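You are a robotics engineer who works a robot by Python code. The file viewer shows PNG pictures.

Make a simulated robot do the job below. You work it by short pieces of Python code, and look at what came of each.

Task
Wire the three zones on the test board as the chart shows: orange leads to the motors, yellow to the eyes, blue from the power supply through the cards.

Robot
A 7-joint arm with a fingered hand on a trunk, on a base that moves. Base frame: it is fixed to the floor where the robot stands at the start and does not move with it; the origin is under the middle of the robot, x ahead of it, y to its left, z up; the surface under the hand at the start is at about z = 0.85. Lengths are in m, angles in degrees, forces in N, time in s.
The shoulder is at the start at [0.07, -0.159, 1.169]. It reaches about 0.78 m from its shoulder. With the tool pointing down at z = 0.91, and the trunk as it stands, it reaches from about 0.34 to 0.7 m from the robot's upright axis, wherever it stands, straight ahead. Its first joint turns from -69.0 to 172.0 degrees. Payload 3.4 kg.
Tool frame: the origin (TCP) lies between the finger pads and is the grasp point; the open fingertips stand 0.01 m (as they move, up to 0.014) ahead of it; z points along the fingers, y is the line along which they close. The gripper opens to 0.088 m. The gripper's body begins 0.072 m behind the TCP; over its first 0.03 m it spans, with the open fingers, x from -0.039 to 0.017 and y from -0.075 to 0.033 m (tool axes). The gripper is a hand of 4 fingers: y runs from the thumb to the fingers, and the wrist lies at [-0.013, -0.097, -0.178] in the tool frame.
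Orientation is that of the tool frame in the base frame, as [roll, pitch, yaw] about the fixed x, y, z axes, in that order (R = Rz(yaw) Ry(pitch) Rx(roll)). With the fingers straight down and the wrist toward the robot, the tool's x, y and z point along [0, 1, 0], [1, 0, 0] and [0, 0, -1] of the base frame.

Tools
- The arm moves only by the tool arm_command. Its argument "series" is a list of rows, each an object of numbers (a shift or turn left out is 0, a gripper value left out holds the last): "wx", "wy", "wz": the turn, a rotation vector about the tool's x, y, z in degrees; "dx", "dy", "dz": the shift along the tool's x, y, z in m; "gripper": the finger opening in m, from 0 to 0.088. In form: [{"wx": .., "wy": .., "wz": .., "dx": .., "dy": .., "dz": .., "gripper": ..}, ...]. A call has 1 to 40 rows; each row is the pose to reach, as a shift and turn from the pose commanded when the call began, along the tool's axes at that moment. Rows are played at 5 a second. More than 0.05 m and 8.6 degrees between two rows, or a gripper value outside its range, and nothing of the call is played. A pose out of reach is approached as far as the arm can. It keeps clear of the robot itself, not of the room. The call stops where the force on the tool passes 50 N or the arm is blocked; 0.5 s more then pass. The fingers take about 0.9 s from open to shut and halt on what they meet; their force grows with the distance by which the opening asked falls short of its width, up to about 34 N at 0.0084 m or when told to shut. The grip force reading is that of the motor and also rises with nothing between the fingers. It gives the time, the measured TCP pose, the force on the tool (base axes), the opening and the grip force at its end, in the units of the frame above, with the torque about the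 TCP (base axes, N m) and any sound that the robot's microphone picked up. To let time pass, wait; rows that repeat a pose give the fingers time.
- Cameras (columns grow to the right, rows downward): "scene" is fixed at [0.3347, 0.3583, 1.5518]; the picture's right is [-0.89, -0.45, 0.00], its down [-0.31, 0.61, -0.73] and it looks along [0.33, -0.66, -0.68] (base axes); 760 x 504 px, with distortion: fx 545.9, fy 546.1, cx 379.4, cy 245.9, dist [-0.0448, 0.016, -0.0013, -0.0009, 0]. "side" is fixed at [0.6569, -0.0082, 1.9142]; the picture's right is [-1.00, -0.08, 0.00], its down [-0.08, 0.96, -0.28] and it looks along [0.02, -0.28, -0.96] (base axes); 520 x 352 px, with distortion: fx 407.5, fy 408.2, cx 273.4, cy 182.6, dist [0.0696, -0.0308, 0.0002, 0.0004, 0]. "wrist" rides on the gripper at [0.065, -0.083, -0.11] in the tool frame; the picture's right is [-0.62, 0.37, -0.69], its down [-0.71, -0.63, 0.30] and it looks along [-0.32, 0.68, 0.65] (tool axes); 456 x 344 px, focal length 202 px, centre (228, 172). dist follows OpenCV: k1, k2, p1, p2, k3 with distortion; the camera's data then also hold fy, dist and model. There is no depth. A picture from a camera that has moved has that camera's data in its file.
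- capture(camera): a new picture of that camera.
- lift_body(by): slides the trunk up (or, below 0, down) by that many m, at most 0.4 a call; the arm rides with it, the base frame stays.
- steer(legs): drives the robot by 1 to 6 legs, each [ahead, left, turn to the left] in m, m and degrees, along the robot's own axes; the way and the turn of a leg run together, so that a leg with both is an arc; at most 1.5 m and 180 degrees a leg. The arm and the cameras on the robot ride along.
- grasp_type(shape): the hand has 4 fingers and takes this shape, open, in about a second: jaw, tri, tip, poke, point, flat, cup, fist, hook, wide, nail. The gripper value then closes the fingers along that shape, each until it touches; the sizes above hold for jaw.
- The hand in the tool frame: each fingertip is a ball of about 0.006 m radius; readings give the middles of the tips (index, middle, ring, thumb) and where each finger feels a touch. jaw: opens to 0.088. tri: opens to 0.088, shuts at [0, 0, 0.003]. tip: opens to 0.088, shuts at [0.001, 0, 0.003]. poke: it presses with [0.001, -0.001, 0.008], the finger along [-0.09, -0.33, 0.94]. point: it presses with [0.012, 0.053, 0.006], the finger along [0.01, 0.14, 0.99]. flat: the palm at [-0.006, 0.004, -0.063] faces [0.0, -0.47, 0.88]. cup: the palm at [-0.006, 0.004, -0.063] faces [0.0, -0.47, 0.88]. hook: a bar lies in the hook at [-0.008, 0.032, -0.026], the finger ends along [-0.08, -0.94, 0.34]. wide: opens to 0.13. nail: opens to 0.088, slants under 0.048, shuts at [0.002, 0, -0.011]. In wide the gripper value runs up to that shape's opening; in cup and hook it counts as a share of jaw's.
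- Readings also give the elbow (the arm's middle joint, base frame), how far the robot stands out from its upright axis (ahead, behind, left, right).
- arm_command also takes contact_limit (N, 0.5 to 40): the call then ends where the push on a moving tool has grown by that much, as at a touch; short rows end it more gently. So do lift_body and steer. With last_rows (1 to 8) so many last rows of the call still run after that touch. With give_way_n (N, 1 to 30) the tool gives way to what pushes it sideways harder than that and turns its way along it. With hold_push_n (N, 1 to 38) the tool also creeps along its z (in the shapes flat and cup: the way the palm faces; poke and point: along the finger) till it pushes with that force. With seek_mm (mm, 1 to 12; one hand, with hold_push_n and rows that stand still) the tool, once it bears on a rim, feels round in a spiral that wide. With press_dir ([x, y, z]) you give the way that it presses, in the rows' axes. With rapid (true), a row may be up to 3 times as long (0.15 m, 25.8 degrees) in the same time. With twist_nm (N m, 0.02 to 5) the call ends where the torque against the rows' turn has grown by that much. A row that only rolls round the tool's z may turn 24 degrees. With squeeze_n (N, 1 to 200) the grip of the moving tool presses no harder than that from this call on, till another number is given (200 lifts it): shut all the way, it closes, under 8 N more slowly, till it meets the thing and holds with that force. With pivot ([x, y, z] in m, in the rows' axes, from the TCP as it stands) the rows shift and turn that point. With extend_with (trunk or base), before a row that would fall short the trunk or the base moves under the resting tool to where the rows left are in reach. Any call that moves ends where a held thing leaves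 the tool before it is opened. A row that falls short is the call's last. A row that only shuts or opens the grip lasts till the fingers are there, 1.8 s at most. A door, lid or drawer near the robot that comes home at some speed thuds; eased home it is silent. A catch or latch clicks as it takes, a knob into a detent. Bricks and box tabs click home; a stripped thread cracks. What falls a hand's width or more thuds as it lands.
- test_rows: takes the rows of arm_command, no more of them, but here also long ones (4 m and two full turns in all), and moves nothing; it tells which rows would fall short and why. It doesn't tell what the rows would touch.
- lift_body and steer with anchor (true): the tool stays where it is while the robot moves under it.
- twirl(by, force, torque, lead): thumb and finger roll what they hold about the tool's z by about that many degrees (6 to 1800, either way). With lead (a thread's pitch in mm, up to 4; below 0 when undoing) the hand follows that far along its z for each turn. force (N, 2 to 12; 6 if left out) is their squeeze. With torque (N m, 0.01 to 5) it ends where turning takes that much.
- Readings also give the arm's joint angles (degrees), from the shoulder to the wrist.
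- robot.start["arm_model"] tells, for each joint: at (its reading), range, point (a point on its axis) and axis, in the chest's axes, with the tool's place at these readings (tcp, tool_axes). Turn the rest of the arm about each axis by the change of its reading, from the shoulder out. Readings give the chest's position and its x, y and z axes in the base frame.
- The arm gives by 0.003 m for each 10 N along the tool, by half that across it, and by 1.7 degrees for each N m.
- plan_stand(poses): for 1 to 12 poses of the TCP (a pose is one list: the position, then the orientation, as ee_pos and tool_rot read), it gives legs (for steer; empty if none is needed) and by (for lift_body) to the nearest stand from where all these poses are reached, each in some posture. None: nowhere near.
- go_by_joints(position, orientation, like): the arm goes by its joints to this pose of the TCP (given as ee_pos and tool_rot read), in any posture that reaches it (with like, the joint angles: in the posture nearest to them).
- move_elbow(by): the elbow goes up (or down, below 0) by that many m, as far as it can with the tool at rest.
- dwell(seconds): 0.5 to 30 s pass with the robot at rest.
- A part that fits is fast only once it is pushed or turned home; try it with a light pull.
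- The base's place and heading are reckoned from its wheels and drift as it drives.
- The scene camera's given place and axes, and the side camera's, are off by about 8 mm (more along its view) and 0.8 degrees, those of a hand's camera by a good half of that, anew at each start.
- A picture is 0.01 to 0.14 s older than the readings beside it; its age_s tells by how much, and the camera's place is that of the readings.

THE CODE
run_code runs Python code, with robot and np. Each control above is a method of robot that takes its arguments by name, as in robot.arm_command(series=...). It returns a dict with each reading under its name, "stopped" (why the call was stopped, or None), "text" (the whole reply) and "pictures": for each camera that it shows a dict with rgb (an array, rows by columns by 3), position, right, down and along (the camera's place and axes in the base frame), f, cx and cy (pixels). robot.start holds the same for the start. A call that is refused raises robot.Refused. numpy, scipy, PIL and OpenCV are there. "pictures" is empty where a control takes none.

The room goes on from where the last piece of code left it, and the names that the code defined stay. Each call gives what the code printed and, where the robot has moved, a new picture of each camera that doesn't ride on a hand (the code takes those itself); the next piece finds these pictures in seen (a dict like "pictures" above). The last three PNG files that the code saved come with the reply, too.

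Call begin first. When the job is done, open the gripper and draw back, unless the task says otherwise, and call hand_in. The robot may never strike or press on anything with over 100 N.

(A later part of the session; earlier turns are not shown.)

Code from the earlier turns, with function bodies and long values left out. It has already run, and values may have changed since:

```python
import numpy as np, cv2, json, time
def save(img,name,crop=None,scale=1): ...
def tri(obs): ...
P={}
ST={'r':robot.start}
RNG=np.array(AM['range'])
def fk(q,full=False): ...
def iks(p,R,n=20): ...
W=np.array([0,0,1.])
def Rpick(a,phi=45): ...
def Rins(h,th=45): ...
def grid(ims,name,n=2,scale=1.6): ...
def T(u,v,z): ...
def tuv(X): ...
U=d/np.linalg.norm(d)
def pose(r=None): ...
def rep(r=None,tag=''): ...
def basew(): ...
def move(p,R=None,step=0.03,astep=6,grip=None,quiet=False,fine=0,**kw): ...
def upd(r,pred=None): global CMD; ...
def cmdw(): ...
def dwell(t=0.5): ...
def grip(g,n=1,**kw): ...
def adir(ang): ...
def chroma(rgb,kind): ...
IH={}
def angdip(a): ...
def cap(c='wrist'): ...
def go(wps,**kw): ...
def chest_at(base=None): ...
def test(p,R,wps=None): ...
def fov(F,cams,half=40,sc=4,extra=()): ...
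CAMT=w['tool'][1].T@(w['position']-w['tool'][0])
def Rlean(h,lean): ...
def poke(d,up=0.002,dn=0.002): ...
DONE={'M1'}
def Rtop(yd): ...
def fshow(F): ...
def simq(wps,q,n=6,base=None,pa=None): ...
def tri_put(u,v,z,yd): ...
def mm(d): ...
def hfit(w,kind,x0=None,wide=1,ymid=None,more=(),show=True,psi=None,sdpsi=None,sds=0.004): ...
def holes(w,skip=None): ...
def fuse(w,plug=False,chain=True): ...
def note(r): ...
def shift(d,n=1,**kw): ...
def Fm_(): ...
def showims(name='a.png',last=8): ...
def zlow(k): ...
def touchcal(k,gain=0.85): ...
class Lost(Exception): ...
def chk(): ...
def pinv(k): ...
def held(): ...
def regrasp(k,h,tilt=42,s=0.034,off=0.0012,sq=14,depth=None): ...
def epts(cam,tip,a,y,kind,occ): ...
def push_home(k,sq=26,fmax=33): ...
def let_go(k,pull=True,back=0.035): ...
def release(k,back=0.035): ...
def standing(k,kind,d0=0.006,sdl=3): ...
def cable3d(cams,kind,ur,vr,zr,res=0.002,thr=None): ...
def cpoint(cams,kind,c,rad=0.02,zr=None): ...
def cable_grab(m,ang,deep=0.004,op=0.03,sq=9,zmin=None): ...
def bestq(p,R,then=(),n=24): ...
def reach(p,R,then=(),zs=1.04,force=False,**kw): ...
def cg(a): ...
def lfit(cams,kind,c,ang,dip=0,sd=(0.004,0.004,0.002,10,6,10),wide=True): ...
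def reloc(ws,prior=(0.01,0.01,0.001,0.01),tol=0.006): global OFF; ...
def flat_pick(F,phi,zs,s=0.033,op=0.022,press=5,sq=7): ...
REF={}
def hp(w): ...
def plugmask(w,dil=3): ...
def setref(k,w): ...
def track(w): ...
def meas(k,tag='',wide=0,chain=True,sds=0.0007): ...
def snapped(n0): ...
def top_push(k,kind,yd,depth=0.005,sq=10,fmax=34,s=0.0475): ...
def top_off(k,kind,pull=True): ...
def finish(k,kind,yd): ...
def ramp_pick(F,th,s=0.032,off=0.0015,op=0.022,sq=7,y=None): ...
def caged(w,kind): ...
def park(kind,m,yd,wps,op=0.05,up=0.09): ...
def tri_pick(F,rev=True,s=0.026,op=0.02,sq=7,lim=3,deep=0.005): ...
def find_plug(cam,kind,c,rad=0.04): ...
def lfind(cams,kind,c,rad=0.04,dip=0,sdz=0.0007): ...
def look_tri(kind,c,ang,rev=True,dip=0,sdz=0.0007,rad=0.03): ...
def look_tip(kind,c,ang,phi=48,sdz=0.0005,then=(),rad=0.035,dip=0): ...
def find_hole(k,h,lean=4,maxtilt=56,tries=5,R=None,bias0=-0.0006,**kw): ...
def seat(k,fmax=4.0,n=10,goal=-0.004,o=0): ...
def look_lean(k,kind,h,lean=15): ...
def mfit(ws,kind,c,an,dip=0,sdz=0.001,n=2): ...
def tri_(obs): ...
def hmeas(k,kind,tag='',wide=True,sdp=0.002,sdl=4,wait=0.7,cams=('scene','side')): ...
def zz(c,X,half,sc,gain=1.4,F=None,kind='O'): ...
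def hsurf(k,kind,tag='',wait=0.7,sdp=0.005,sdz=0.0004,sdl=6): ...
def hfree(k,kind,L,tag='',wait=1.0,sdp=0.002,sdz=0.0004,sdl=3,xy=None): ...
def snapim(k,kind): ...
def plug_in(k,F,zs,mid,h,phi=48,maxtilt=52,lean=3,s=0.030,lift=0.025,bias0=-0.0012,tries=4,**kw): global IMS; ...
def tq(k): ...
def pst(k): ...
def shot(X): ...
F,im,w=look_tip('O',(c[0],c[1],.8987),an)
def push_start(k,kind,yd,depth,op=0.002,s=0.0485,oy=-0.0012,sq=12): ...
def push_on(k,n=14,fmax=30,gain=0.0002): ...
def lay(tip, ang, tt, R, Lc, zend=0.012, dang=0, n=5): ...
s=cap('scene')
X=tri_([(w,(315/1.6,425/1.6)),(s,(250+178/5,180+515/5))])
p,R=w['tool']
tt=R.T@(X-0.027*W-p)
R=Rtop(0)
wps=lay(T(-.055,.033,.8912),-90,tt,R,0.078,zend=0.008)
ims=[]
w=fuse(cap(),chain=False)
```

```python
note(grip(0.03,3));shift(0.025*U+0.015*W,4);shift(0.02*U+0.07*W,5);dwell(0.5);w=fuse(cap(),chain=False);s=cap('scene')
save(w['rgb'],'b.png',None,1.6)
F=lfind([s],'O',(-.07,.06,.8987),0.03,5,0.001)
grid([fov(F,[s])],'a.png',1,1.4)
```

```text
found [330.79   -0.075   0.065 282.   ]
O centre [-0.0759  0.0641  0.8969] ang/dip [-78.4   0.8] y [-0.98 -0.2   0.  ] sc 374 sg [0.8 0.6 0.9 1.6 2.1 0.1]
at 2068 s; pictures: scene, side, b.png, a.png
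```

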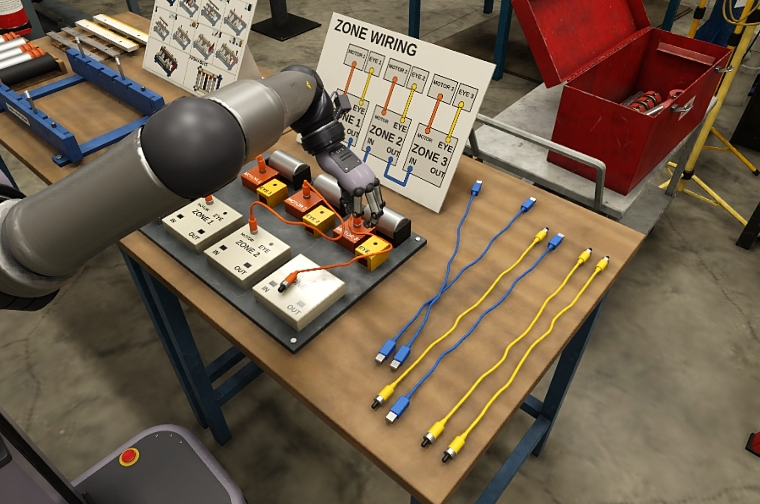

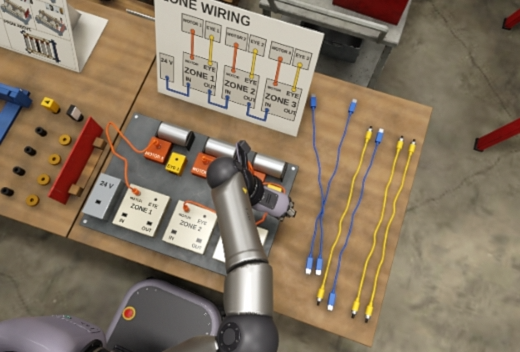

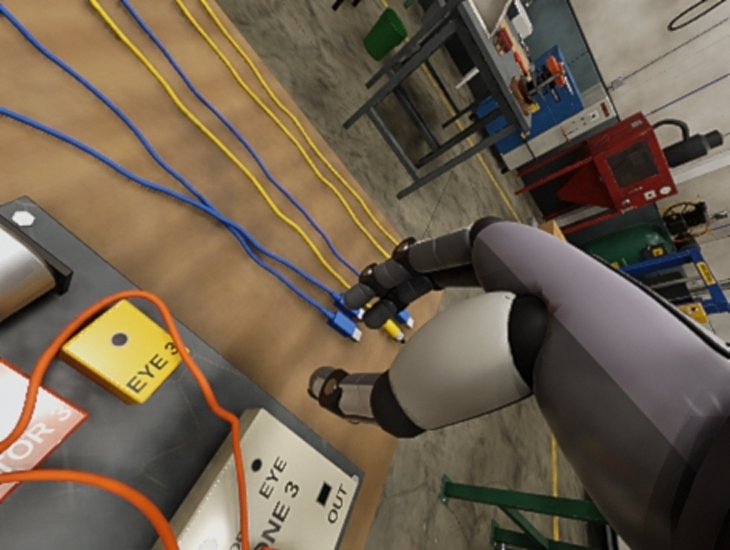

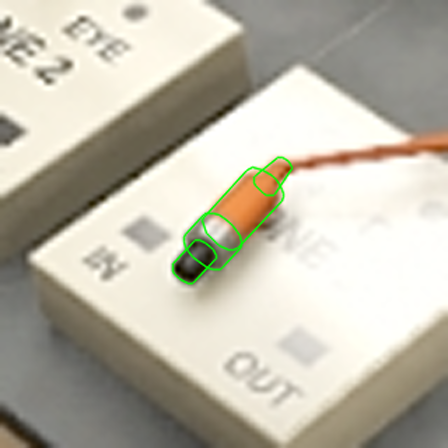

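```python
def find_hole(k,h,lean=4,maxtilt=56,tries=5,R=None,bias0=-0.001,**kw):
    th=IH['h'][2];R=Rlean(h,max(lean,th-maxtilt)) if R is None else R;d=R@(IH['tip']-CAMT);el=-d[2]/np.linalg.norm(d[:2]);d[2]=0;d/=np.linalg.norm(d);lt=np.cross(W,d);REF.clear()
    r=go([(P[k]+0.0105*W-R@IH['tip'],R)],quiet=True,step=0.015);chk();IH['sdpsi']=1.3;e=meas(k,'hover',1,False,0.003);IH['psi0']=IH['h'][3];IH['sdpsi']=0.5;setref(k,IH['w'])
    b=bias0
    for t in range(tries):
        aim=b*d+(0.0035-b*el)*W
        shift(aim-e)
        for i in range(3):
            e=meas(k,'over');chk()
            if np.linalg.norm((aim-e)[:2])<0.0009 or i==2: break
            shift((aim-e)*0.7)
        r=shift(-(e[2]+0.005+b*el)*W+(aim-e)*[.6,.6,0],8,contact_limit=2.0);chk();e=meas(k,'poke',sds=0.0015)
        for j in range(4):
            if Fm_()[2]>1.3 or e[2]<-0.002 or np.linalg.norm((e-b*d)[:2])>0.004 or not held(): break
            shift(-0.0012*W);e=meas(k,'more',sds=0.0015)
        if e[2]+b*el<-0.0003 and np.linalg.norm((e-b*d)[:2])<0.0033:
            z0=e[2];e=seat(k,o=b*d-b*el*W,fmax=4.5)
            if e[2]<-0.0026 and abs(e@lt)<0.002 and (abs(e@d)<0.003 or (abs(e@d)<0.0055 and z0-e[2]>0.0018)): return True
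            b=b+(0.0012 if t%2 else -0.0012)*0.7
        else:
            bn=-np.clip((zlow(k)-0.0001)/max(el,0.3),-0.003,0.004);b=0.75*bn+0.25*b
        chk();print('   bias %.1f'%(b*1e3));shift((0.002-min(e[2],0)+0.003+0.0005*Fm_()[2])*W);note(dwell(0.5));e=meas(k,'lift',1,sds=0.002)
    return False
F,im,w=look_tip('O',(-.076,.064,.8987),-78,then=[(T(-.08,.09,.96),Rpick(adir(-80),12)),(P['Z3M']+0.03*W,Rins(adir(100),45))])
save(im,'a.png')
if F['sc']>100 and abs(angdip(F['a'])[1])<6:
    mid=[(T(-.075,.08,.955),Rpick(adir(-80),12)),(T(-.08,.09,.965),Rins(adir(100),25))]
    ok=plug_in('Z3M',F,.8912,mid,h=100)
```

```text
Traceback (most recent call last):
  File "code240", line 24, in <module>
    F,im,w=look_tip('O',(-.076,.064,.8987),-78,then=[(T(-.08,.09,.96),Rpick(adir(-80),12)),(P['Z3M']+0.03*W,Rins(adir(100),45))])
           ~~~~~~~~^^^^^^^^^^^^^^^^^^^^^^^^^^^^^^^^^^^^^^^^^^^^^^^^^^^^^^^^^^^^^^^^^^^^^^^^^^^^^^^^^^^^^^^^^^^^^^^^^^^^^^^^^^^^^^
  File "code176", line 24, in look_tip
    reach(g+0.035*W-0.03*adir(ang),R,[(g,R)]+list(then),grip=0.022);dwell(0.5);w=fuse(cap(),chain=False)
    ~~~~~^^^^^^^^^^^^^^^^^^^^^^^^^^^^^^^^^^^^^^^^^^^^^^^^^^^^^^^^^^
  File "code147", line 11, in reach
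    if not o: raise Short('no posture')
              ^^^^^^^^^^^^^^^^^^^^^^^^^
Short: no posture
at 2069 s; pictures: scene, side
```

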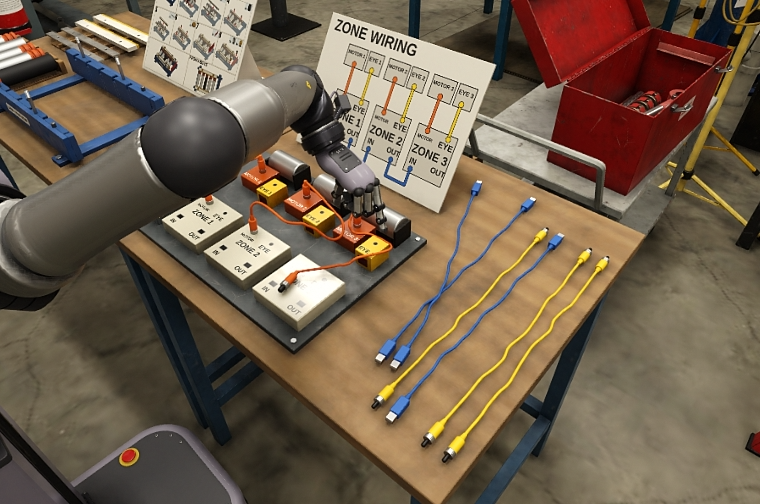

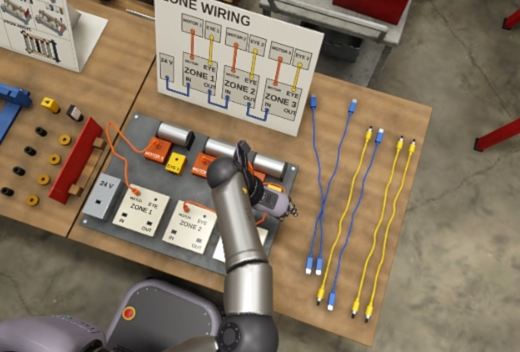

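```python
b=basew();print(tuv([b[0],b[1],0]),b[2],ST['r']['trunk travel left (down, up)'],ST['r']['stands out'])
```

```text
[-0.3026 -0.3225  0.    ] -107.79917834562389 [-0.759, 0.081] [0.576, 0.256, 0.266, 0.409]
at 2069 s; pictures: none, as the robot has not moved
```

```python
def feas(wps,base=None,n=14,dz=0):
    cp,cR=chest_at(base);cp=cp+dz*W;p,R=wps[0];best=(-9,None)
    for q in iks(cR.T@(p-cp),cR.T@R,n):
        el=fk(q,True)[2][3]
        if not(el[1]<-0.17 and q[1]>5 and el[0]>-0.05 and q[0]>50 and abs(q[2])<110): continue
        m0=np.minimum(q-RNG[:,0],RNG[:,1]-q).min()
        qe,wst=simq([(a-dz*W,b) for a,b in wps[1:]],q,3,base)
        if min(wst,m0)>best[0]: best=(min(wst,m0),q,qe)
    return best
def chain(c,an,k,h,tilt=50):
    g=T(*c);mh=(an+180+h)/2 if abs((an+180-h+180)%360-180)<90 else h
    return [(g+0.035*W,Rpick(adir(an),48)),(g,Rpick(adir(an),48)),((g+P[k])/2*[1,1,0]+0.96*W,Rpick(adir(mh-180),10)),(P[k]+0.06*W,Rins(adir(h),40)),(P[k]+0.025*W,Rins(adir(h),tilt))]
import time as _t;t0=_t.time()
for base in [None,(-.3,-.42),(-.2,-.42),(-.4,-.42),(-.4,-.35)]:
    print(base,[(h,round(feas(chain((-.076,.064,.9),-78,'Z3M',h),base)[0])) for h in (70,85,100,115)])
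print(_t.time()-t0,RNG)
```

```text
None [(70, 5), (85, 12), (100, 12), (115, 14)]
(-0.3, -0.42) [(70, -9), (85, -9), (100, -9), (115, -9)]
(-0.2, -0.42) [(70, -9), (85, -9), (100, -9), (115, -9)]
(-0.4, -0.42) [(70, -9), (85, -9), (100, -9), (115, -9)]
(-0.4, -0.35) [(70, -9), (85, -9), (100, -9), (115, -9)]
5.07844614982605 [[ -66.  170.]
 [ -23.  147.]
 [-147.  147.]
 [   2.  144.]
 [-164.  164.]
 [-115.  115.]
 [-172.  172.]]
at 2069 s; pictures: none, as the robot has not moved
```

```python
ch=chain((-.076,.064,.9),-78,'Z3M',100)
reach(T(-.07,.10,1.0),Rtop(190),ch,grip=0.022)
F,im,w=look_tip('O',(-.076,.064,.8987),-78)
save(im,'a.png')
if F['sc']>100 and abs(angdip(F['a'])[1])<6:
    mid=[(T(-.075,.08,.955),Rpick(adir(-80),12)),(T(-.08,.09,.965),Rins(adir(100),25))]
    ok=plug_in('Z3M',F,.8912,mid,h=100)
```

```text
posture [123.  66.  63.  95. -41. -84. -78.] margin 9
found [303.363  -0.074   0.06  282.   ]
O centre [-0.0749  0.0638  0.8989] ang/dip [-78.2   0.8] y [-0.98 -0.21  0.  ] sc 212 sg [0.3 0.5 0.5 1.  1.6 0.1]
O centre [-0.0745  0.0638  0.899 ] ang/dip [-78.7   1.2] y [-0.98 -0.2   0.  ] sc 173 sg [0.3 0.4 0.5 1.  1.4 0.1]
tips above surface [5.6 7.6] touch [True, False, False, True] [0.2, -1.7, 3.7] lateral 1.1
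hand [29.6  2.8 40.3  2.3  0.4  0. ] sc 172
  w 0.0107 gf 6.8
hand [29.   2.4 36.3 -0.6 -0.1  0. ] sc 174
hand [29.4  2.1 40.6 -0.9 -0.2  0. ] sc 141
 hover tip [0.9 0.5 9.9] lean [-0.  1.] h [29.5  1.8 38.9 -0.5  0. ] sc153 F [ 0.3  0.1 -0.1] gf 3.4 7 ncc0.00
 over  tip [ 0.5 -0.8  4.8] lean [-0.  2.] h [29.5  1.6 39.1 -0.6  0. ] sc145 F [ 0.1  0.1 -0.1] gf 3.2 7 ncc0.88
 poke  tip [-0.3  0.6 -0.5] lean [-0.  2.] h [29.5  1.3 39.6 -0.5 -0. ] sc161 F [-0.4 -0.4  0.4] gf 3.5 6 ncc0.88
 more  tip [-0.7  0.9 -0.8] lean [-0.  2.] h [28.9  1.2 39.2 -0.6 -0. ] sc156 F [0.1 0.1 2.6] gf 6.8 6 ncc0.89
 seat  tip [-0.6  0.9 -0.8] lean [ 1. -2.] h [28.7  1.4 35.7 -0.4 -0. ] sc149 F [-0.6 -0.1  1.9] gf 7.3 6 ncc0.88
 seat  tip [-0.6  0.8 -0.7] lean [ 1. -2.] h [28.7  1.5 35.7 -0.4 -0. ] sc150 F [-0.4  0.2  1.5] gf 6.9 6 ncc0.88
 seat  tip [ 0.8 -0.5 -2.2] lean [0. 1.] h [28.3  1.5 38.4 -0.3 -0. ] sc105 F [-1.2  0.1  4. ] gf 6.7 6 ncc0.88
 seat  tip [ 0.6 -0.3 -2.6] lean [0. 1.] h [28.2  1.6 38.3 -0.5 -0. ] sc109 F [-1.5 -0.2  5.1] gf 7.2 6 ncc0.88
 seat  tip [-0.7  1.  -2.6] lean [ 1. -2.] h [27.7  1.5 35.4 -0.2 -0. ] sc100 F [-0.3  0.2  5.6] gf 6.7 6 ncc0.86
found True
 t 2104.2 uvz [-0.0851  0.1067  0.9171] Fuvw [-0.6  0.2  4.9] w 0.0048 gf 6.7 q [ 119   87   46  119  -53  -38 -109]   {'mean force': [0.24, -0.25, 5.65], 'touch': [[0.0002, 0.0091, 0.004], None, None, [-0.0012, -0.0055, 0.0029]]}
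at 2104 s; pictures: scene, side, a.png, b.png
```

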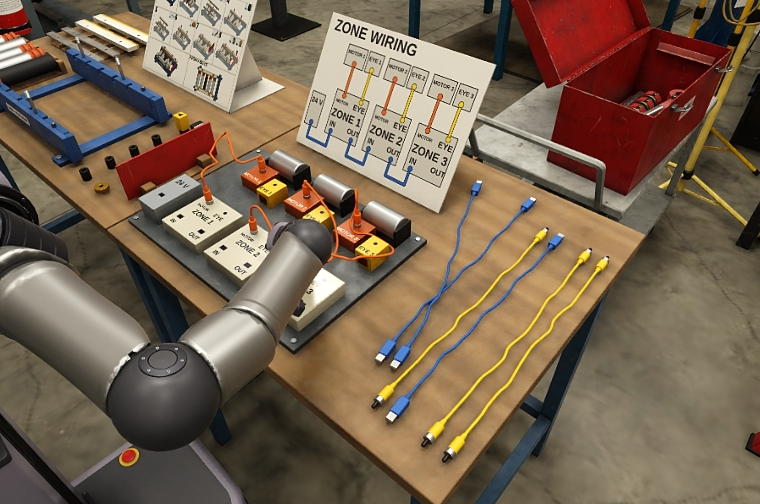

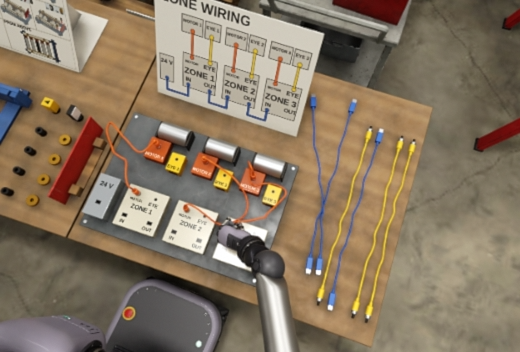

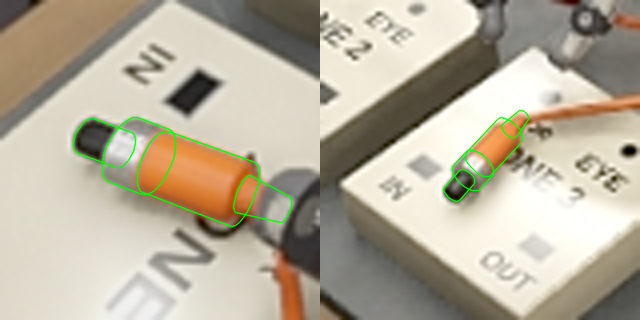

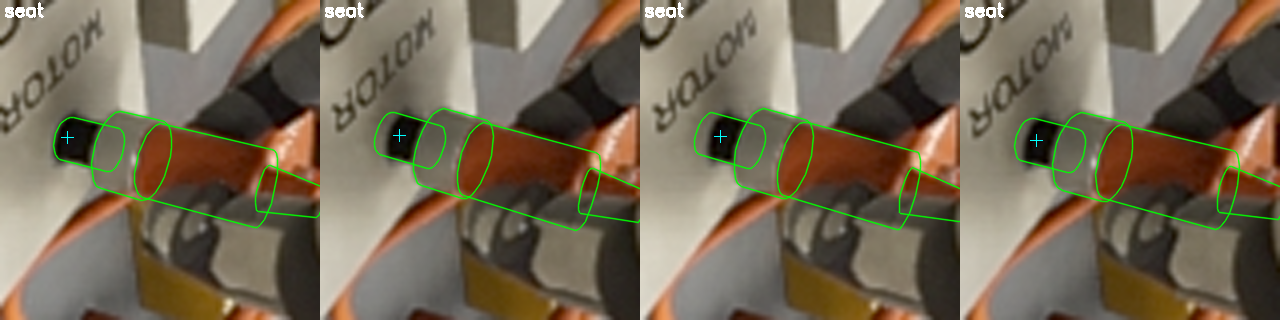

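```python
k='Z3M'
e=seat(k,fmax=6.5,n=5,goal=-0.0042)
def loopdir(k,kind,cams,dep=0.004):
    c=tuv(P[k]);G,S=cable3d(cams,kind,(c[0]-.045,c[0]+.045),(c[1]-.045,c[1]+.045),(c[2]+.03,c[2]+.10),0.002)
    p=np.array([c[0],c[1],c[2]+.05-dep]);d=np.array([0,0,1.]);tr=[p]
    for i in range(7):
        r=G-p;L=np.linalg.norm(r,axis=1);m=(L>.006)&(L<.009)&((r@d)/np.maximum(L,1e-9)>(-0.2 if i==0 else 0.3))
        if not m.any(): break
        sc=S[m]+0.15*(r[m]@d)/L[m];j=sc.argmax()
        if S[m][j]<0.35: break
        q=G[m][j];d=(q-p)/np.linalg.norm(q-p);p=q;tr.append(p)
    tr=np.array(tr)-c;print('cable',np.round(tr*1e3).astype(int).tolist());e=tr[-1];return np.degrees(np.arctan2(e[1],e[0])),np.hypot(e[0],e[1])
def let_stand(k,kind):
    release(k);F,w=standing(k,kind,0.004);dep=-(F['tip']-P[k])[2]
    p,R=cmdw();move(p+0.05*W,R,quiet=True);w2=fuse(cap(),chain=False)
    R=Rtop(90);reach(P[k]+0.125*W,R,[(P[k]+0.03*W,R)]);upd(robot.grasp_type(shape='tri'));grip(0.024,2);dwell(0.5)
    w3=fuse(cap(),chain=False);s=cap('scene');az,L=loopdir(k,kind,[w2,w3,s],dep);print('az %.0f L %.0f'%(az,L*1e3))
    grid([zz(w,P[k]+0.03*W,60,4,F=F,kind=kind),zz(w3,P[k]+0.04*W,60,4),zz(s,P[k]+0.04*W,40,6)],'a.png',3,1.05);return dep,az,L
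if e[2]<-0.003: dep,az,L=let_stand(k,'O')
```

```text
seat  tip [-0.6  1.  -2.6] lean [ 1. -2.] h [27.6  1.6 35.5 -0.2 -0. ] sc102 F [-0.3  0.1  6. ] gf 7.3 5 ncc0.00
 seat  tip [-1.7  2.1 -3.1] lean [ 1. -3.] h [27.7  0.5 35.  -0.2 -0. ] sc102 F [-0.2 -0.3  7.1] gf 6.9 5 ncc0.00
 seat  tip [-1.7  2.1 -3.2] lean [ 1. -2.] h [27.9  0.3 35.4 -0.3 -0. ] sc104 F [-0.6 -0.3  7.1] gf 6.6 5 ncc0.00
Z3M tip [ 0.   0.1 -3.3] top leans (u,v) [-1.1  2.4] sc 140 sg [0.3 0.3 0.7 1.5 1.8 0.1]
cable [[0, 0, 47], [5, 5, 46], [9, 9, 42], [13, 13, 38], [19, 17, 34], [25, 19, 36], [31, 21, 36], [35, 25, 32]]
az 36 L 43
at 2121 s; pictures: scene, side, a.png
```

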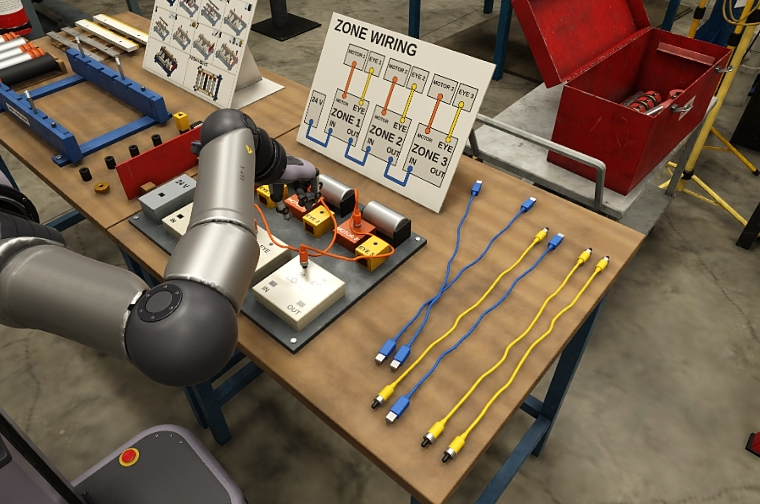

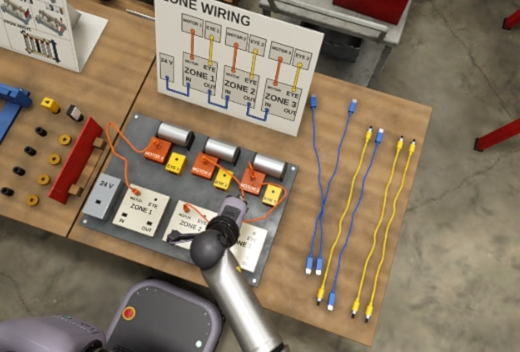

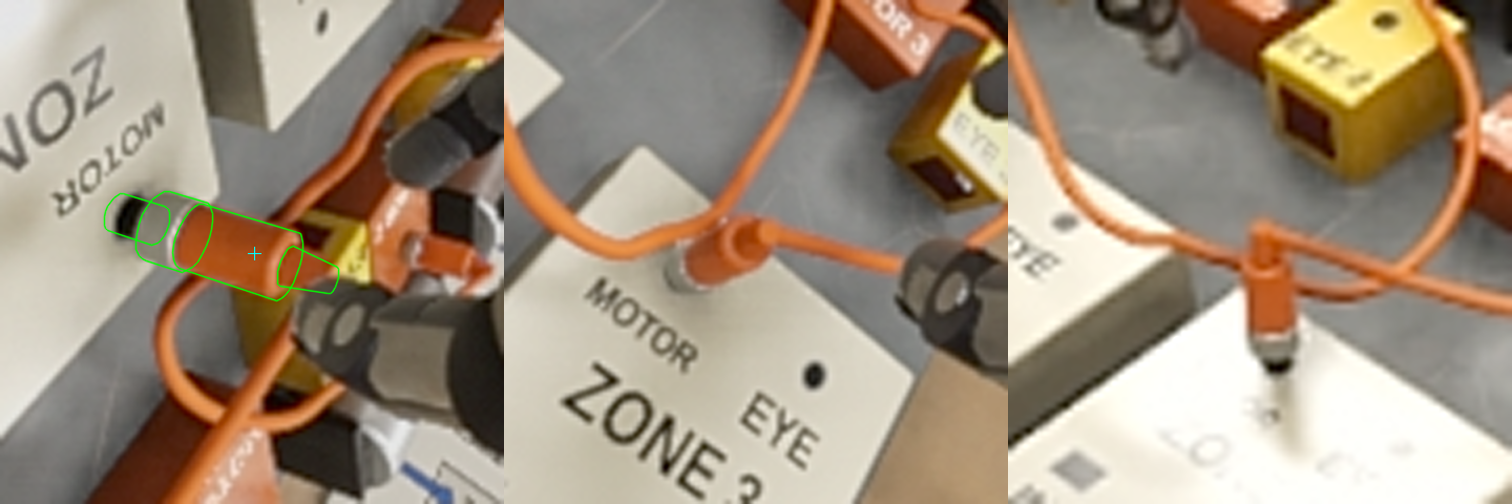

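```python
def home(k,kind,yd,dep,**kw):
    ok,ims=push_start(k,kind,yd,dep,**kw)
    if ok:
        ok=push_on(k,14);ims.append(zz(cap(),P[k]+0.03*W,40,4))
        if ok: ims.append(cv2.resize(top_off(k,kind),(320,320)))
    grid(ims,'a.png',len(ims),1.15);print('home',ok,sorted(DONE));return ok
ok=home('Z3M','O',158,dep)
```

```text
at plug [-0.7  0.2 -0.3] 5 None None [ 0.2  0.2 -0.2]
  z 49.2 [ 0.4 -0.6] [ 0.1 -0.1  0.7] M [-22. -37.  10.] 2.8 tips y [3.6, 4.5, -4.7, -6.3] [[2, 2, 4], [-4, 3, 6], None, [0, -1, 3]]
  z 45.5 [ 0.8 -1.8] [0.1 0.3 4.4] M [ 10. -25.  10.] 1.0 tips y [3.6, 3.8, -6.0, -6.3] [[3, 2, 4], [-4, 3, 6], None, [0, -2, 3]]
  z 45.4 [ 2.2 -1.3] [ 0.1 -0.2  6.4] M [-15.   3.  11.] 1.2 tips y [3.6, 3.8, -6.0, -7.3] [[2, 4, 4], [-4, 1, 6], None, [0, -2, 3]]
  z 44.0 [ 1.6 -1.1] [-0.2 -0.   8.6] M [ 44.  36. -20.] 0.9 tips y [3.6, 3.8, -6.0, -7.3] [[4, 4, 8], [-4, 2, 7], None, [0, -2, 4]]
  z 42.6 [-0.7 -1.1] [-0.5 -0.4 11. ] M [  7. -16. -21.] 1.0 tips y [2.4, 3.8, -6.0, -7.3] [[4, 4, 7], [-4, 2, 8], None, [-1, -3, 3]]
   HEARD snap
  z 40.6 [-0.1  0.4] [-0.5 -0.4  9. ] M [ 49.  -5. -30.] 0.5 tips y [2.4, 3.8, -6.0, -7.3] [[4, 4, 9], [-4, 2, 7], None, [0, -3, 3]]
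SNAP
   pull [-0.6  0.8 -2.2]
Z3M tip [-0.   0.1 -9. ] top leans (u,v) [-0.5  0.2] sc 108 sg [0.2 0.3 0.8 0.6 0.8 0.1]
home True ['M1', 'M2', 'M3', 'Z1M', 'Z2M', 'Z3M']
at 2150 s; pictures: scene, side, a.png
```

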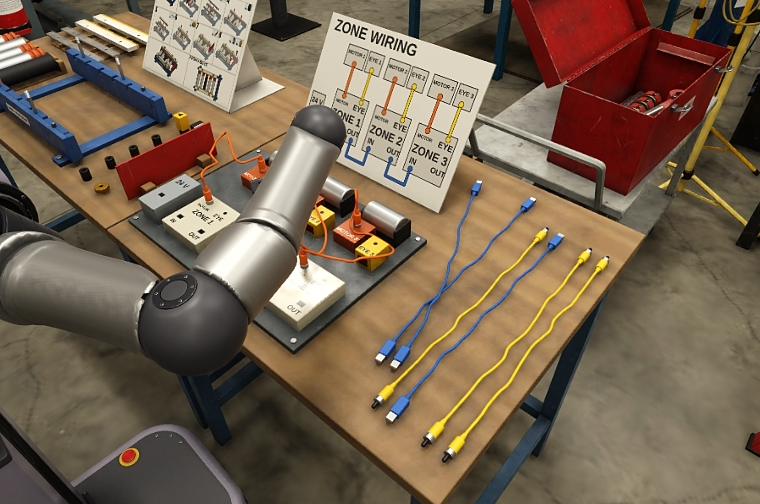

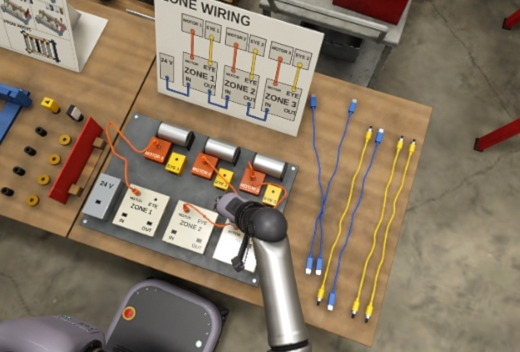

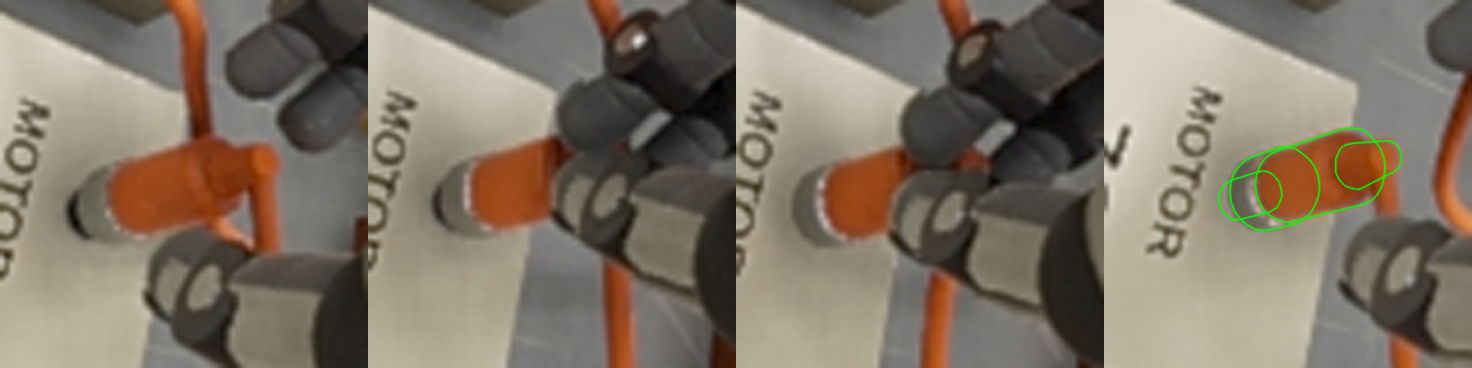

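```python
def chain(c,an,k,h,tilt=42):
    g=T(*c);d=(h-(an+180)+180)%360-180;mh=an+180+d/2
    return [(g+0.035*W,Rpick(adir(an),48)),(g,Rpick(adir(an),48)),((g+P[k])/2*[1,1,0]+0.965*W,Rpick(adir(mh-180),10)),(P[k]+0.06*W,Rins(adir(h),40)),(P[k]+0.025*W,Rins(adir(h),tilt))]
for base in [(-.3,-.32),(-.4,-.32),(-.5,-.32),(-.56,-.32)]:
    for an in (180,-140,-95):
        print(base,an,'E1',[(h,round(feas(chain((-.32,.055,.9),an,'E1',h),base)[0])) for h in (60,75,90)],'Z1E',[(h,round(feas(chain((-.32,.055,.9),an,'Z1E',h),base)[0])) for h in (60,75,90)])
s=cap('scene');save(s['rgb'],'a.png',(140,110,660,480),2.6)
```

```text
(-0.3, -0.32) 180 E1 [(60, -9), (75, -9), (90, -9)] Z1E [(60, -9), (75, -9), (90, -9)]
(-0.3, -0.32) -140 E1 [(60, 14), (75, 26), (90, 26)] Z1E [(60, 8), (75, 7), (90, 10)]
(-0.3, -0.32) -95 E1 [(60, 12), (75, 24), (90, 37)] Z1E [(60, 7), (75, 1), (90, 10)]
(-0.4, -0.32) 180 E1 [(60, 3), (75, 3), (90, 3)] Z1E [(60, 1), (75, 3), (90, 3)]
(-0.4, -0.32) -140 E1 [(60, 25), (75, 29), (90, 29)] Z1E [(60, 1), (75, 3), (90, 8)]
(-0.4, -0.32) -95 E1 [(60, 27), (75, 30), (90, 36)] Z1E [(60, 1), (75, 3), (90, 8)]
(-0.5, -0.32) 180 E1 [(60, 12), (75, 12), (90, 12)] Z1E [(60, 2), (75, 7), (90, 12)]
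(-0.5, -0.32) -140 E1 [(60, 26), (75, 34), (90, 39)] Z1E [(60, 2), (75, 7), (90, 15)]
(-0.5, -0.32) -95 E1 [(60, 26), (75, 29), (90, 28)] Z1E [(60, 2), (75, 7), (90, 9)]
(-0.56, -0.32) 180 E1 [(60, 21), (75, 21), (90, 21)] Z1E [(60, 7), (75, 14), (90, 21)]
(-0.56, -0.32) -140 E1 [(60, 33), (75, 40), (90, 48)] Z1E [(60, 7), (75, 7), (90, 22)]
(-0.56, -0.32) -95 E1 [(60, 21), (75, 22), (90, 22)] Z1E [(60, 7), (75, 14), (90, 17)]
at 2150 s; pictures: a.png
```

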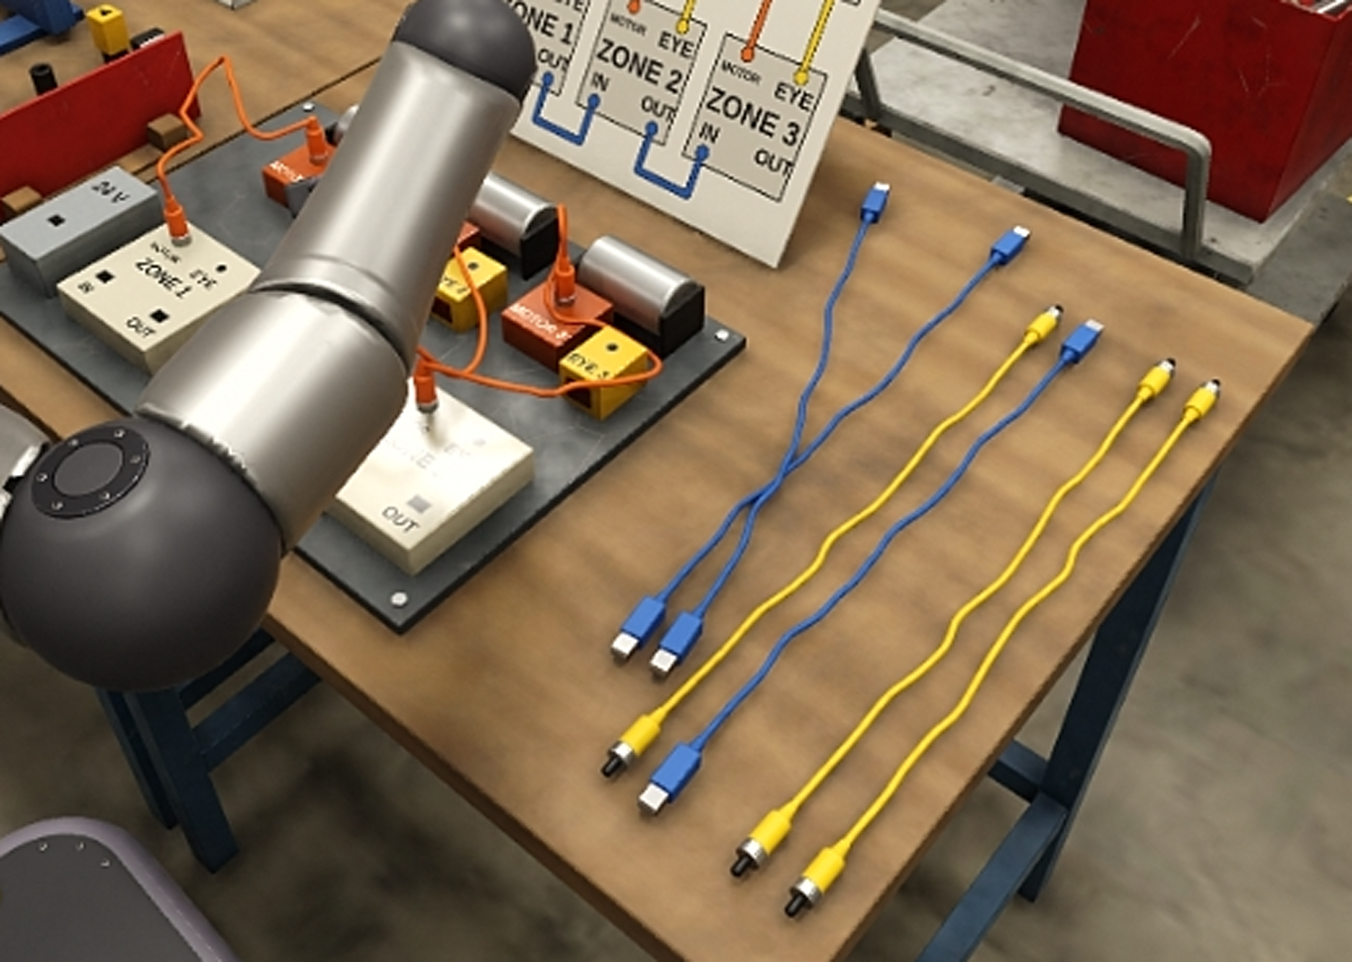

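```python
R=Rtop(180);g=T(.168,.022,.8585)
reach(g+0.09*W,R,[(g,R),(T(.16,.15,1.15),R),(T(.14,.2,1.34),Rtop(170))],grip=0.02)
F,im,w=look_tri('Y',(.168,.022,.8587),-90,rev=False)
grid([im],'a.png',1,2)
print(test(None,None,[(g,R),(T(.16,.15,1.15),R),(T(.15,.2,1.35),Rtop(170)),(T(.085,.05,1.35),Rtop(130)),(T(-.1,.05,1.25),Rtop(130)),(T(-.32,.055,.95),Rtop(130))]))
```

```text
posture [ 150.   39.  -34.   67.   13.  -95. -142.] margin -1
found [337.741   0.167   0.022 276.   ]
Y centre [0.1677 0.0204 0.8588] ang/dip [-88.4  -0.1] y [-1.   -0.03 -0.  ] sc 192 sg [0.4 0.2 0.6 0.9 1.6 0.1]
would fall short: row 8, 9, 10, 11, 12, 13, 14, 15, 16, 17, 18 (row 8: joint 6 at its end (1 is at the shoulder); short by 0.024 m and 0.0 degrees; another posture of the arm reaches the last pose; with extend_with the robot looks for a place from which the rows are in reach)
at 2157 s; pictures: scene, side, a.png
```

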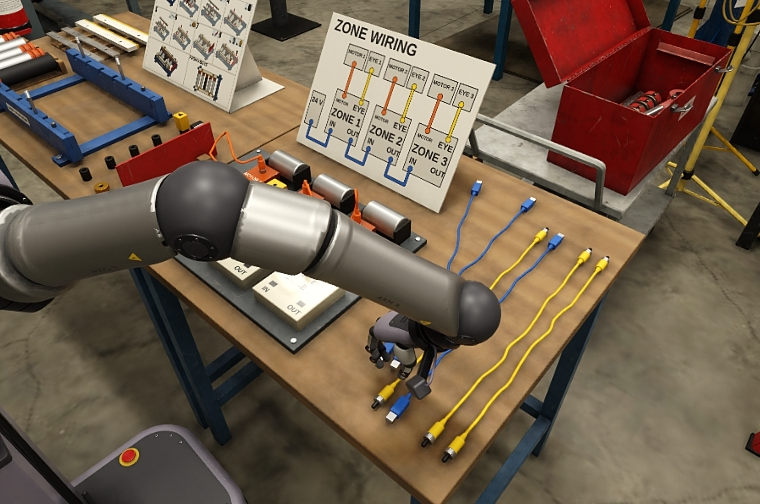

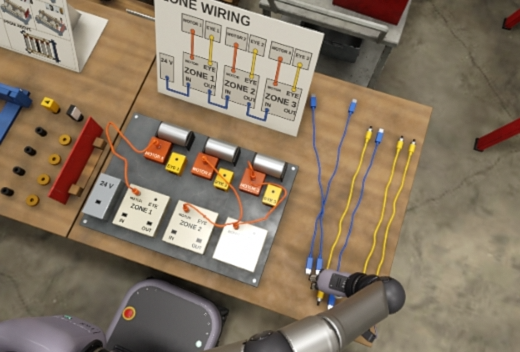

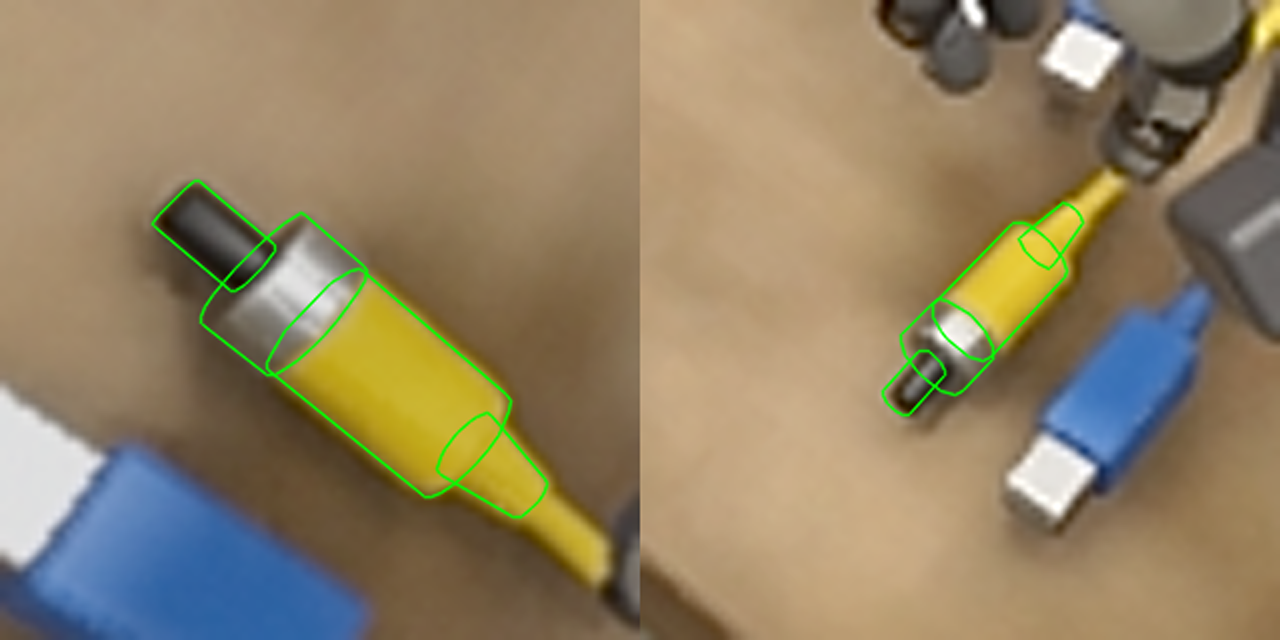

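```python
def Rr(yd,roll):
    R=Rtop(yd);z=R[:,2]*np.cos(np.radians(roll))+R[:,1]*np.sin(np.radians(roll));return np.array([R[:,0],np.cross(z,R[:,0]),z]).T
for yd2,ro in [(130,30),(130,45),(110,45),(150,45),(110,30)]:
    wps=[(g,R),(T(.165,.06,.98),Rr(175,0)),(T(.16,.15,1.15),Rr(155,ro*.6)),(T(.15,.2,1.34),Rr(yd2,ro)),(T(.075,.05,1.35),Rr(yd2,ro)),(T(-.1,.05,1.25),Rr(yd2,ro*.8)),(T(-.25,.05,1.1),Rr(130,ro*.4)),(T(-.32,.055,.92),Rtop(130))]
    print(yd2,ro,test(None,None,wps)[:160])
```

```text
130 30 would fall short: row 9, 10, 11, 12, 13, 14 (row 9: joint 6 at its end (1 is at the shoulder); short by 0.033 m and 5.0 degrees; another posture of the arm reac
130 45 would fall short: row 9, 10, 11, 12, 13, 14, 29 (row 9: joint 6 at its end (1 is at the shoulder); short by 0.007 m and 1.0 degrees; another posture of the arm 
110 45 would fall short: row 9, 10, 11, 30, 32 (row 9: joint 6 at its end (1 is at the shoulder); short by 0.007 m and 1.0 degrees; another posture of the arm reaches 
150 45 would fall short: row 9, 10, 11, 12, 13, 14, 15, 16, 29 (row 9: joint 6 at its end (1 is at the shoulder); short by 0.007 m and 1.0 degrees; another posture of 
110 30 would fall short: row 9, 10 (row 9: joint 6 at its end (1 is at the shoulder); short by 0.033 m and 5.0 degrees; another posture of the arm reaches the last pos
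at 2157 s; pictures: scene, side
```

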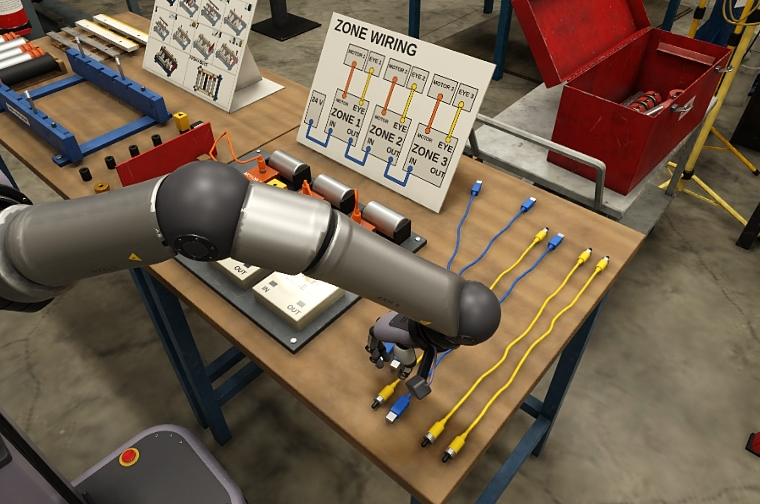

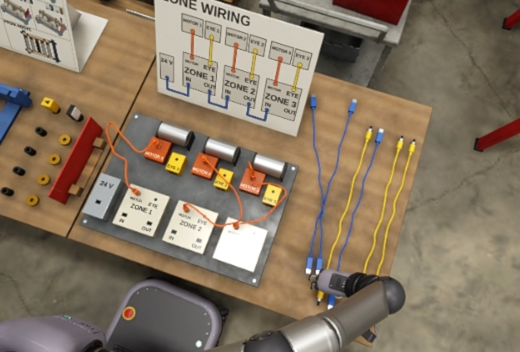

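```python
wps=[(T(.168,.04,.92),Rr(175,0)),(T(.165,.08,1.0),Rr(140,5)),(T(.16,.15,1.12),Rr(105,22)),(T(.165,.26,1.25),Rr(100,30)),(T(.16,.27,1.35),Rr(100,30))]
wps2=[(T(.06,.06,1.35),Rr(110,30)),(T(-.1,.05,1.25),Rr(120,25)),(T(-.25,.05,1.1),Rr(130,12)),(T(-.32,.055,.92),Rtop(130))]
t=test(None,None,[(g,R)]+wps+wps2);print(t[:200])
if t.startswith('every'):
    tri_pick(F,rev=False,s=0.027,op=0.019,sq=9)
    if held():
        go(wps[:1],step=0.012,quiet=True);print(ST['r'].get('touch'))
        go(wps[1:],step=0.025,quiet=True);dwell(1.5);rep()
```

```text
would fall short: row 21 (row 21: the arm is stretched; short by 0.03 m and 0.0 degrees; another posture of the arm reaches the last pose; with extend_with the robot looks for a place from which the r
at 2157 s; pictures: scene, side
```

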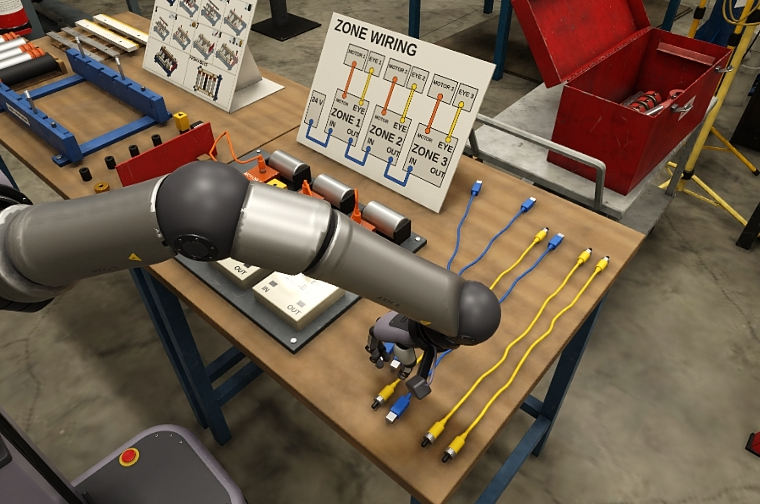

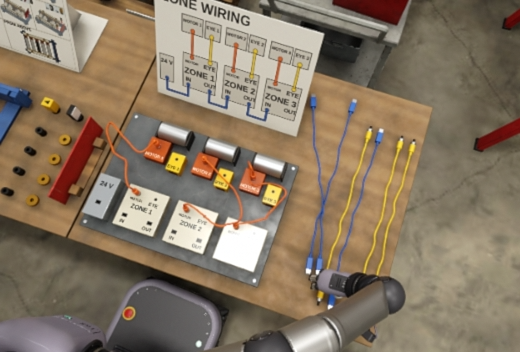

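```python
wps=[(T(.168,.04,.92),Rr(175,0)),(T(.165,.08,1.0),Rr(140,5)),(T(.16,.15,1.12),Rr(105,22)),(T(.155,.22,1.25),Rr(100,30)),(T(.15,.19,1.35),Rr(100,30))]
t=test(None,None,[(g,R)]+wps+wps2);print(t[:200])
if t.startswith('every'):
    tri_pick(F,rev=False,s=0.027,op=0.019,sq=9)
    if held():
        go(wps[:1],step=0.012,quiet=True);print(ST['r'].get('touch'))
        go(wps[1:],step=0.02,quiet=True);dwell(1.5);rep()
```

```text
every row is in reach
down -0.9 [None, None, None, [0.0029, -0.0189, 0.0104]] [-0.1, -1.0, 1.3]
 t 2162.2 uvz [0.1658 0.0209 0.8602] Fuvw [0.2 0.4 1.8] w 0.0073 gf 9.1 q [ 127   50  -21   67   12  -77 -151]   {'mean force': [-0.37, -0.22, 1.11], 'touch': [[0.008, 0.006, 0.0044], [-0.0069, 0.0067, 0.004], None, [0.0004, -0.0084, 0.0035]]}
[[0.0066, 0.0058, 0.004], [-0.0079, 0.0067, 0.004], None, [-0.0001, -0.0076, 0.0028]]
 t 2171.3 uvz [0.15   0.1929 1.3493] Fuvw [ 0.6 -0.1 -0.9] w 0.0069 gf 9.1 q [158  18 -46  50  64 -70 -66]   {'mean force': [0.17, -0.13, -0.27], 'touch': [[0.0074, 0.0054, 0.0039], [-0.0063, 0.0054, 0.0031], None, [0.0002, -0.0076, 0.0027]]}
at 2171 s; pictures: scene, side
```

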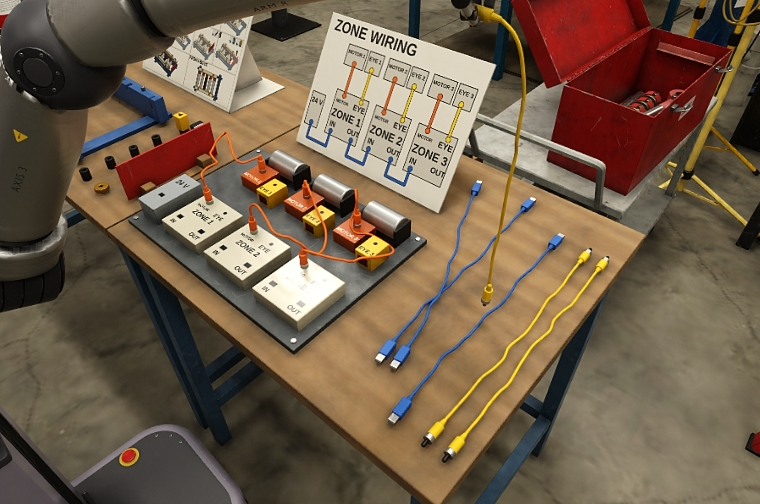

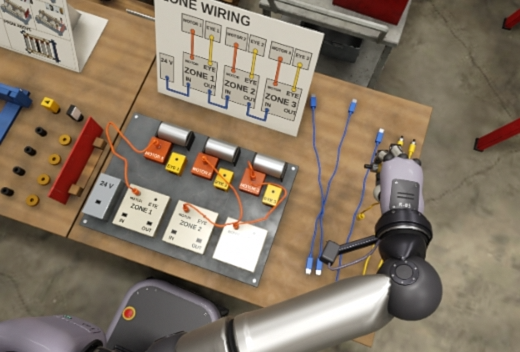

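```python
dwell(1.5);s=cap('scene');sd=cap('side')
def blobc(c,uv,kind,r=14):
    ch=chroma(c['rgb'],kind);x,y=int(uv[0]),int(uv[1]);m=(ch[y-r:y+r+1,x-r:x+r+1]>25).astype(np.float32);m=cv2.GaussianBlur(m,(0,0),2.2);j=np.unravel_index(m.argmax(),m.shape);return np.array([x-r+j[1],y-r+j[0]],float)
a,b=blobc(s,(487,293),'Y'),blobc(sd,(362,214),'Y',8);X,res=tri([(s,a),(sd,b)]);p,R=pose();off=X-0.03*W-p;print(a,b,res,tuv(X),mm(off))
R=Rr(100,30);tip=T(.08,.05,.8515);p0=tip-off
print(tuv(p0))
go([(p0+0.025*W,R)],step=0.012,quiet=True);dwell(2.5);ims=[cap('scene')['rgb'][100:440,120:520]]
go([(p0-0.004*W,R)],step=0.008,quiet=True);ims.append(cap('scene')['rgb'][100:440,120:520])
wps=[(p0-0.05*U-0.025*W,R),(T(-.1,.05,1.26),Rr(108,25)),(T(-.22,.05,1.14),Rr(120,14))]
go(wps,step=0.015,quiet=True);ims.append(cap('scene')['rgb'][100:440,120:520])
grid(ims,'a.png',3,1.25)
```

```text
[480. 290.] [354. 210.] [array([ 0.8, -0.2]), array([-0.5,  0.2])] [0.183  0.2417 0.9114] [  33.    48.8 -467.9]
[0.047  0.0012 1.3194]
at 2194 s; pictures: scene, side, a.png
```

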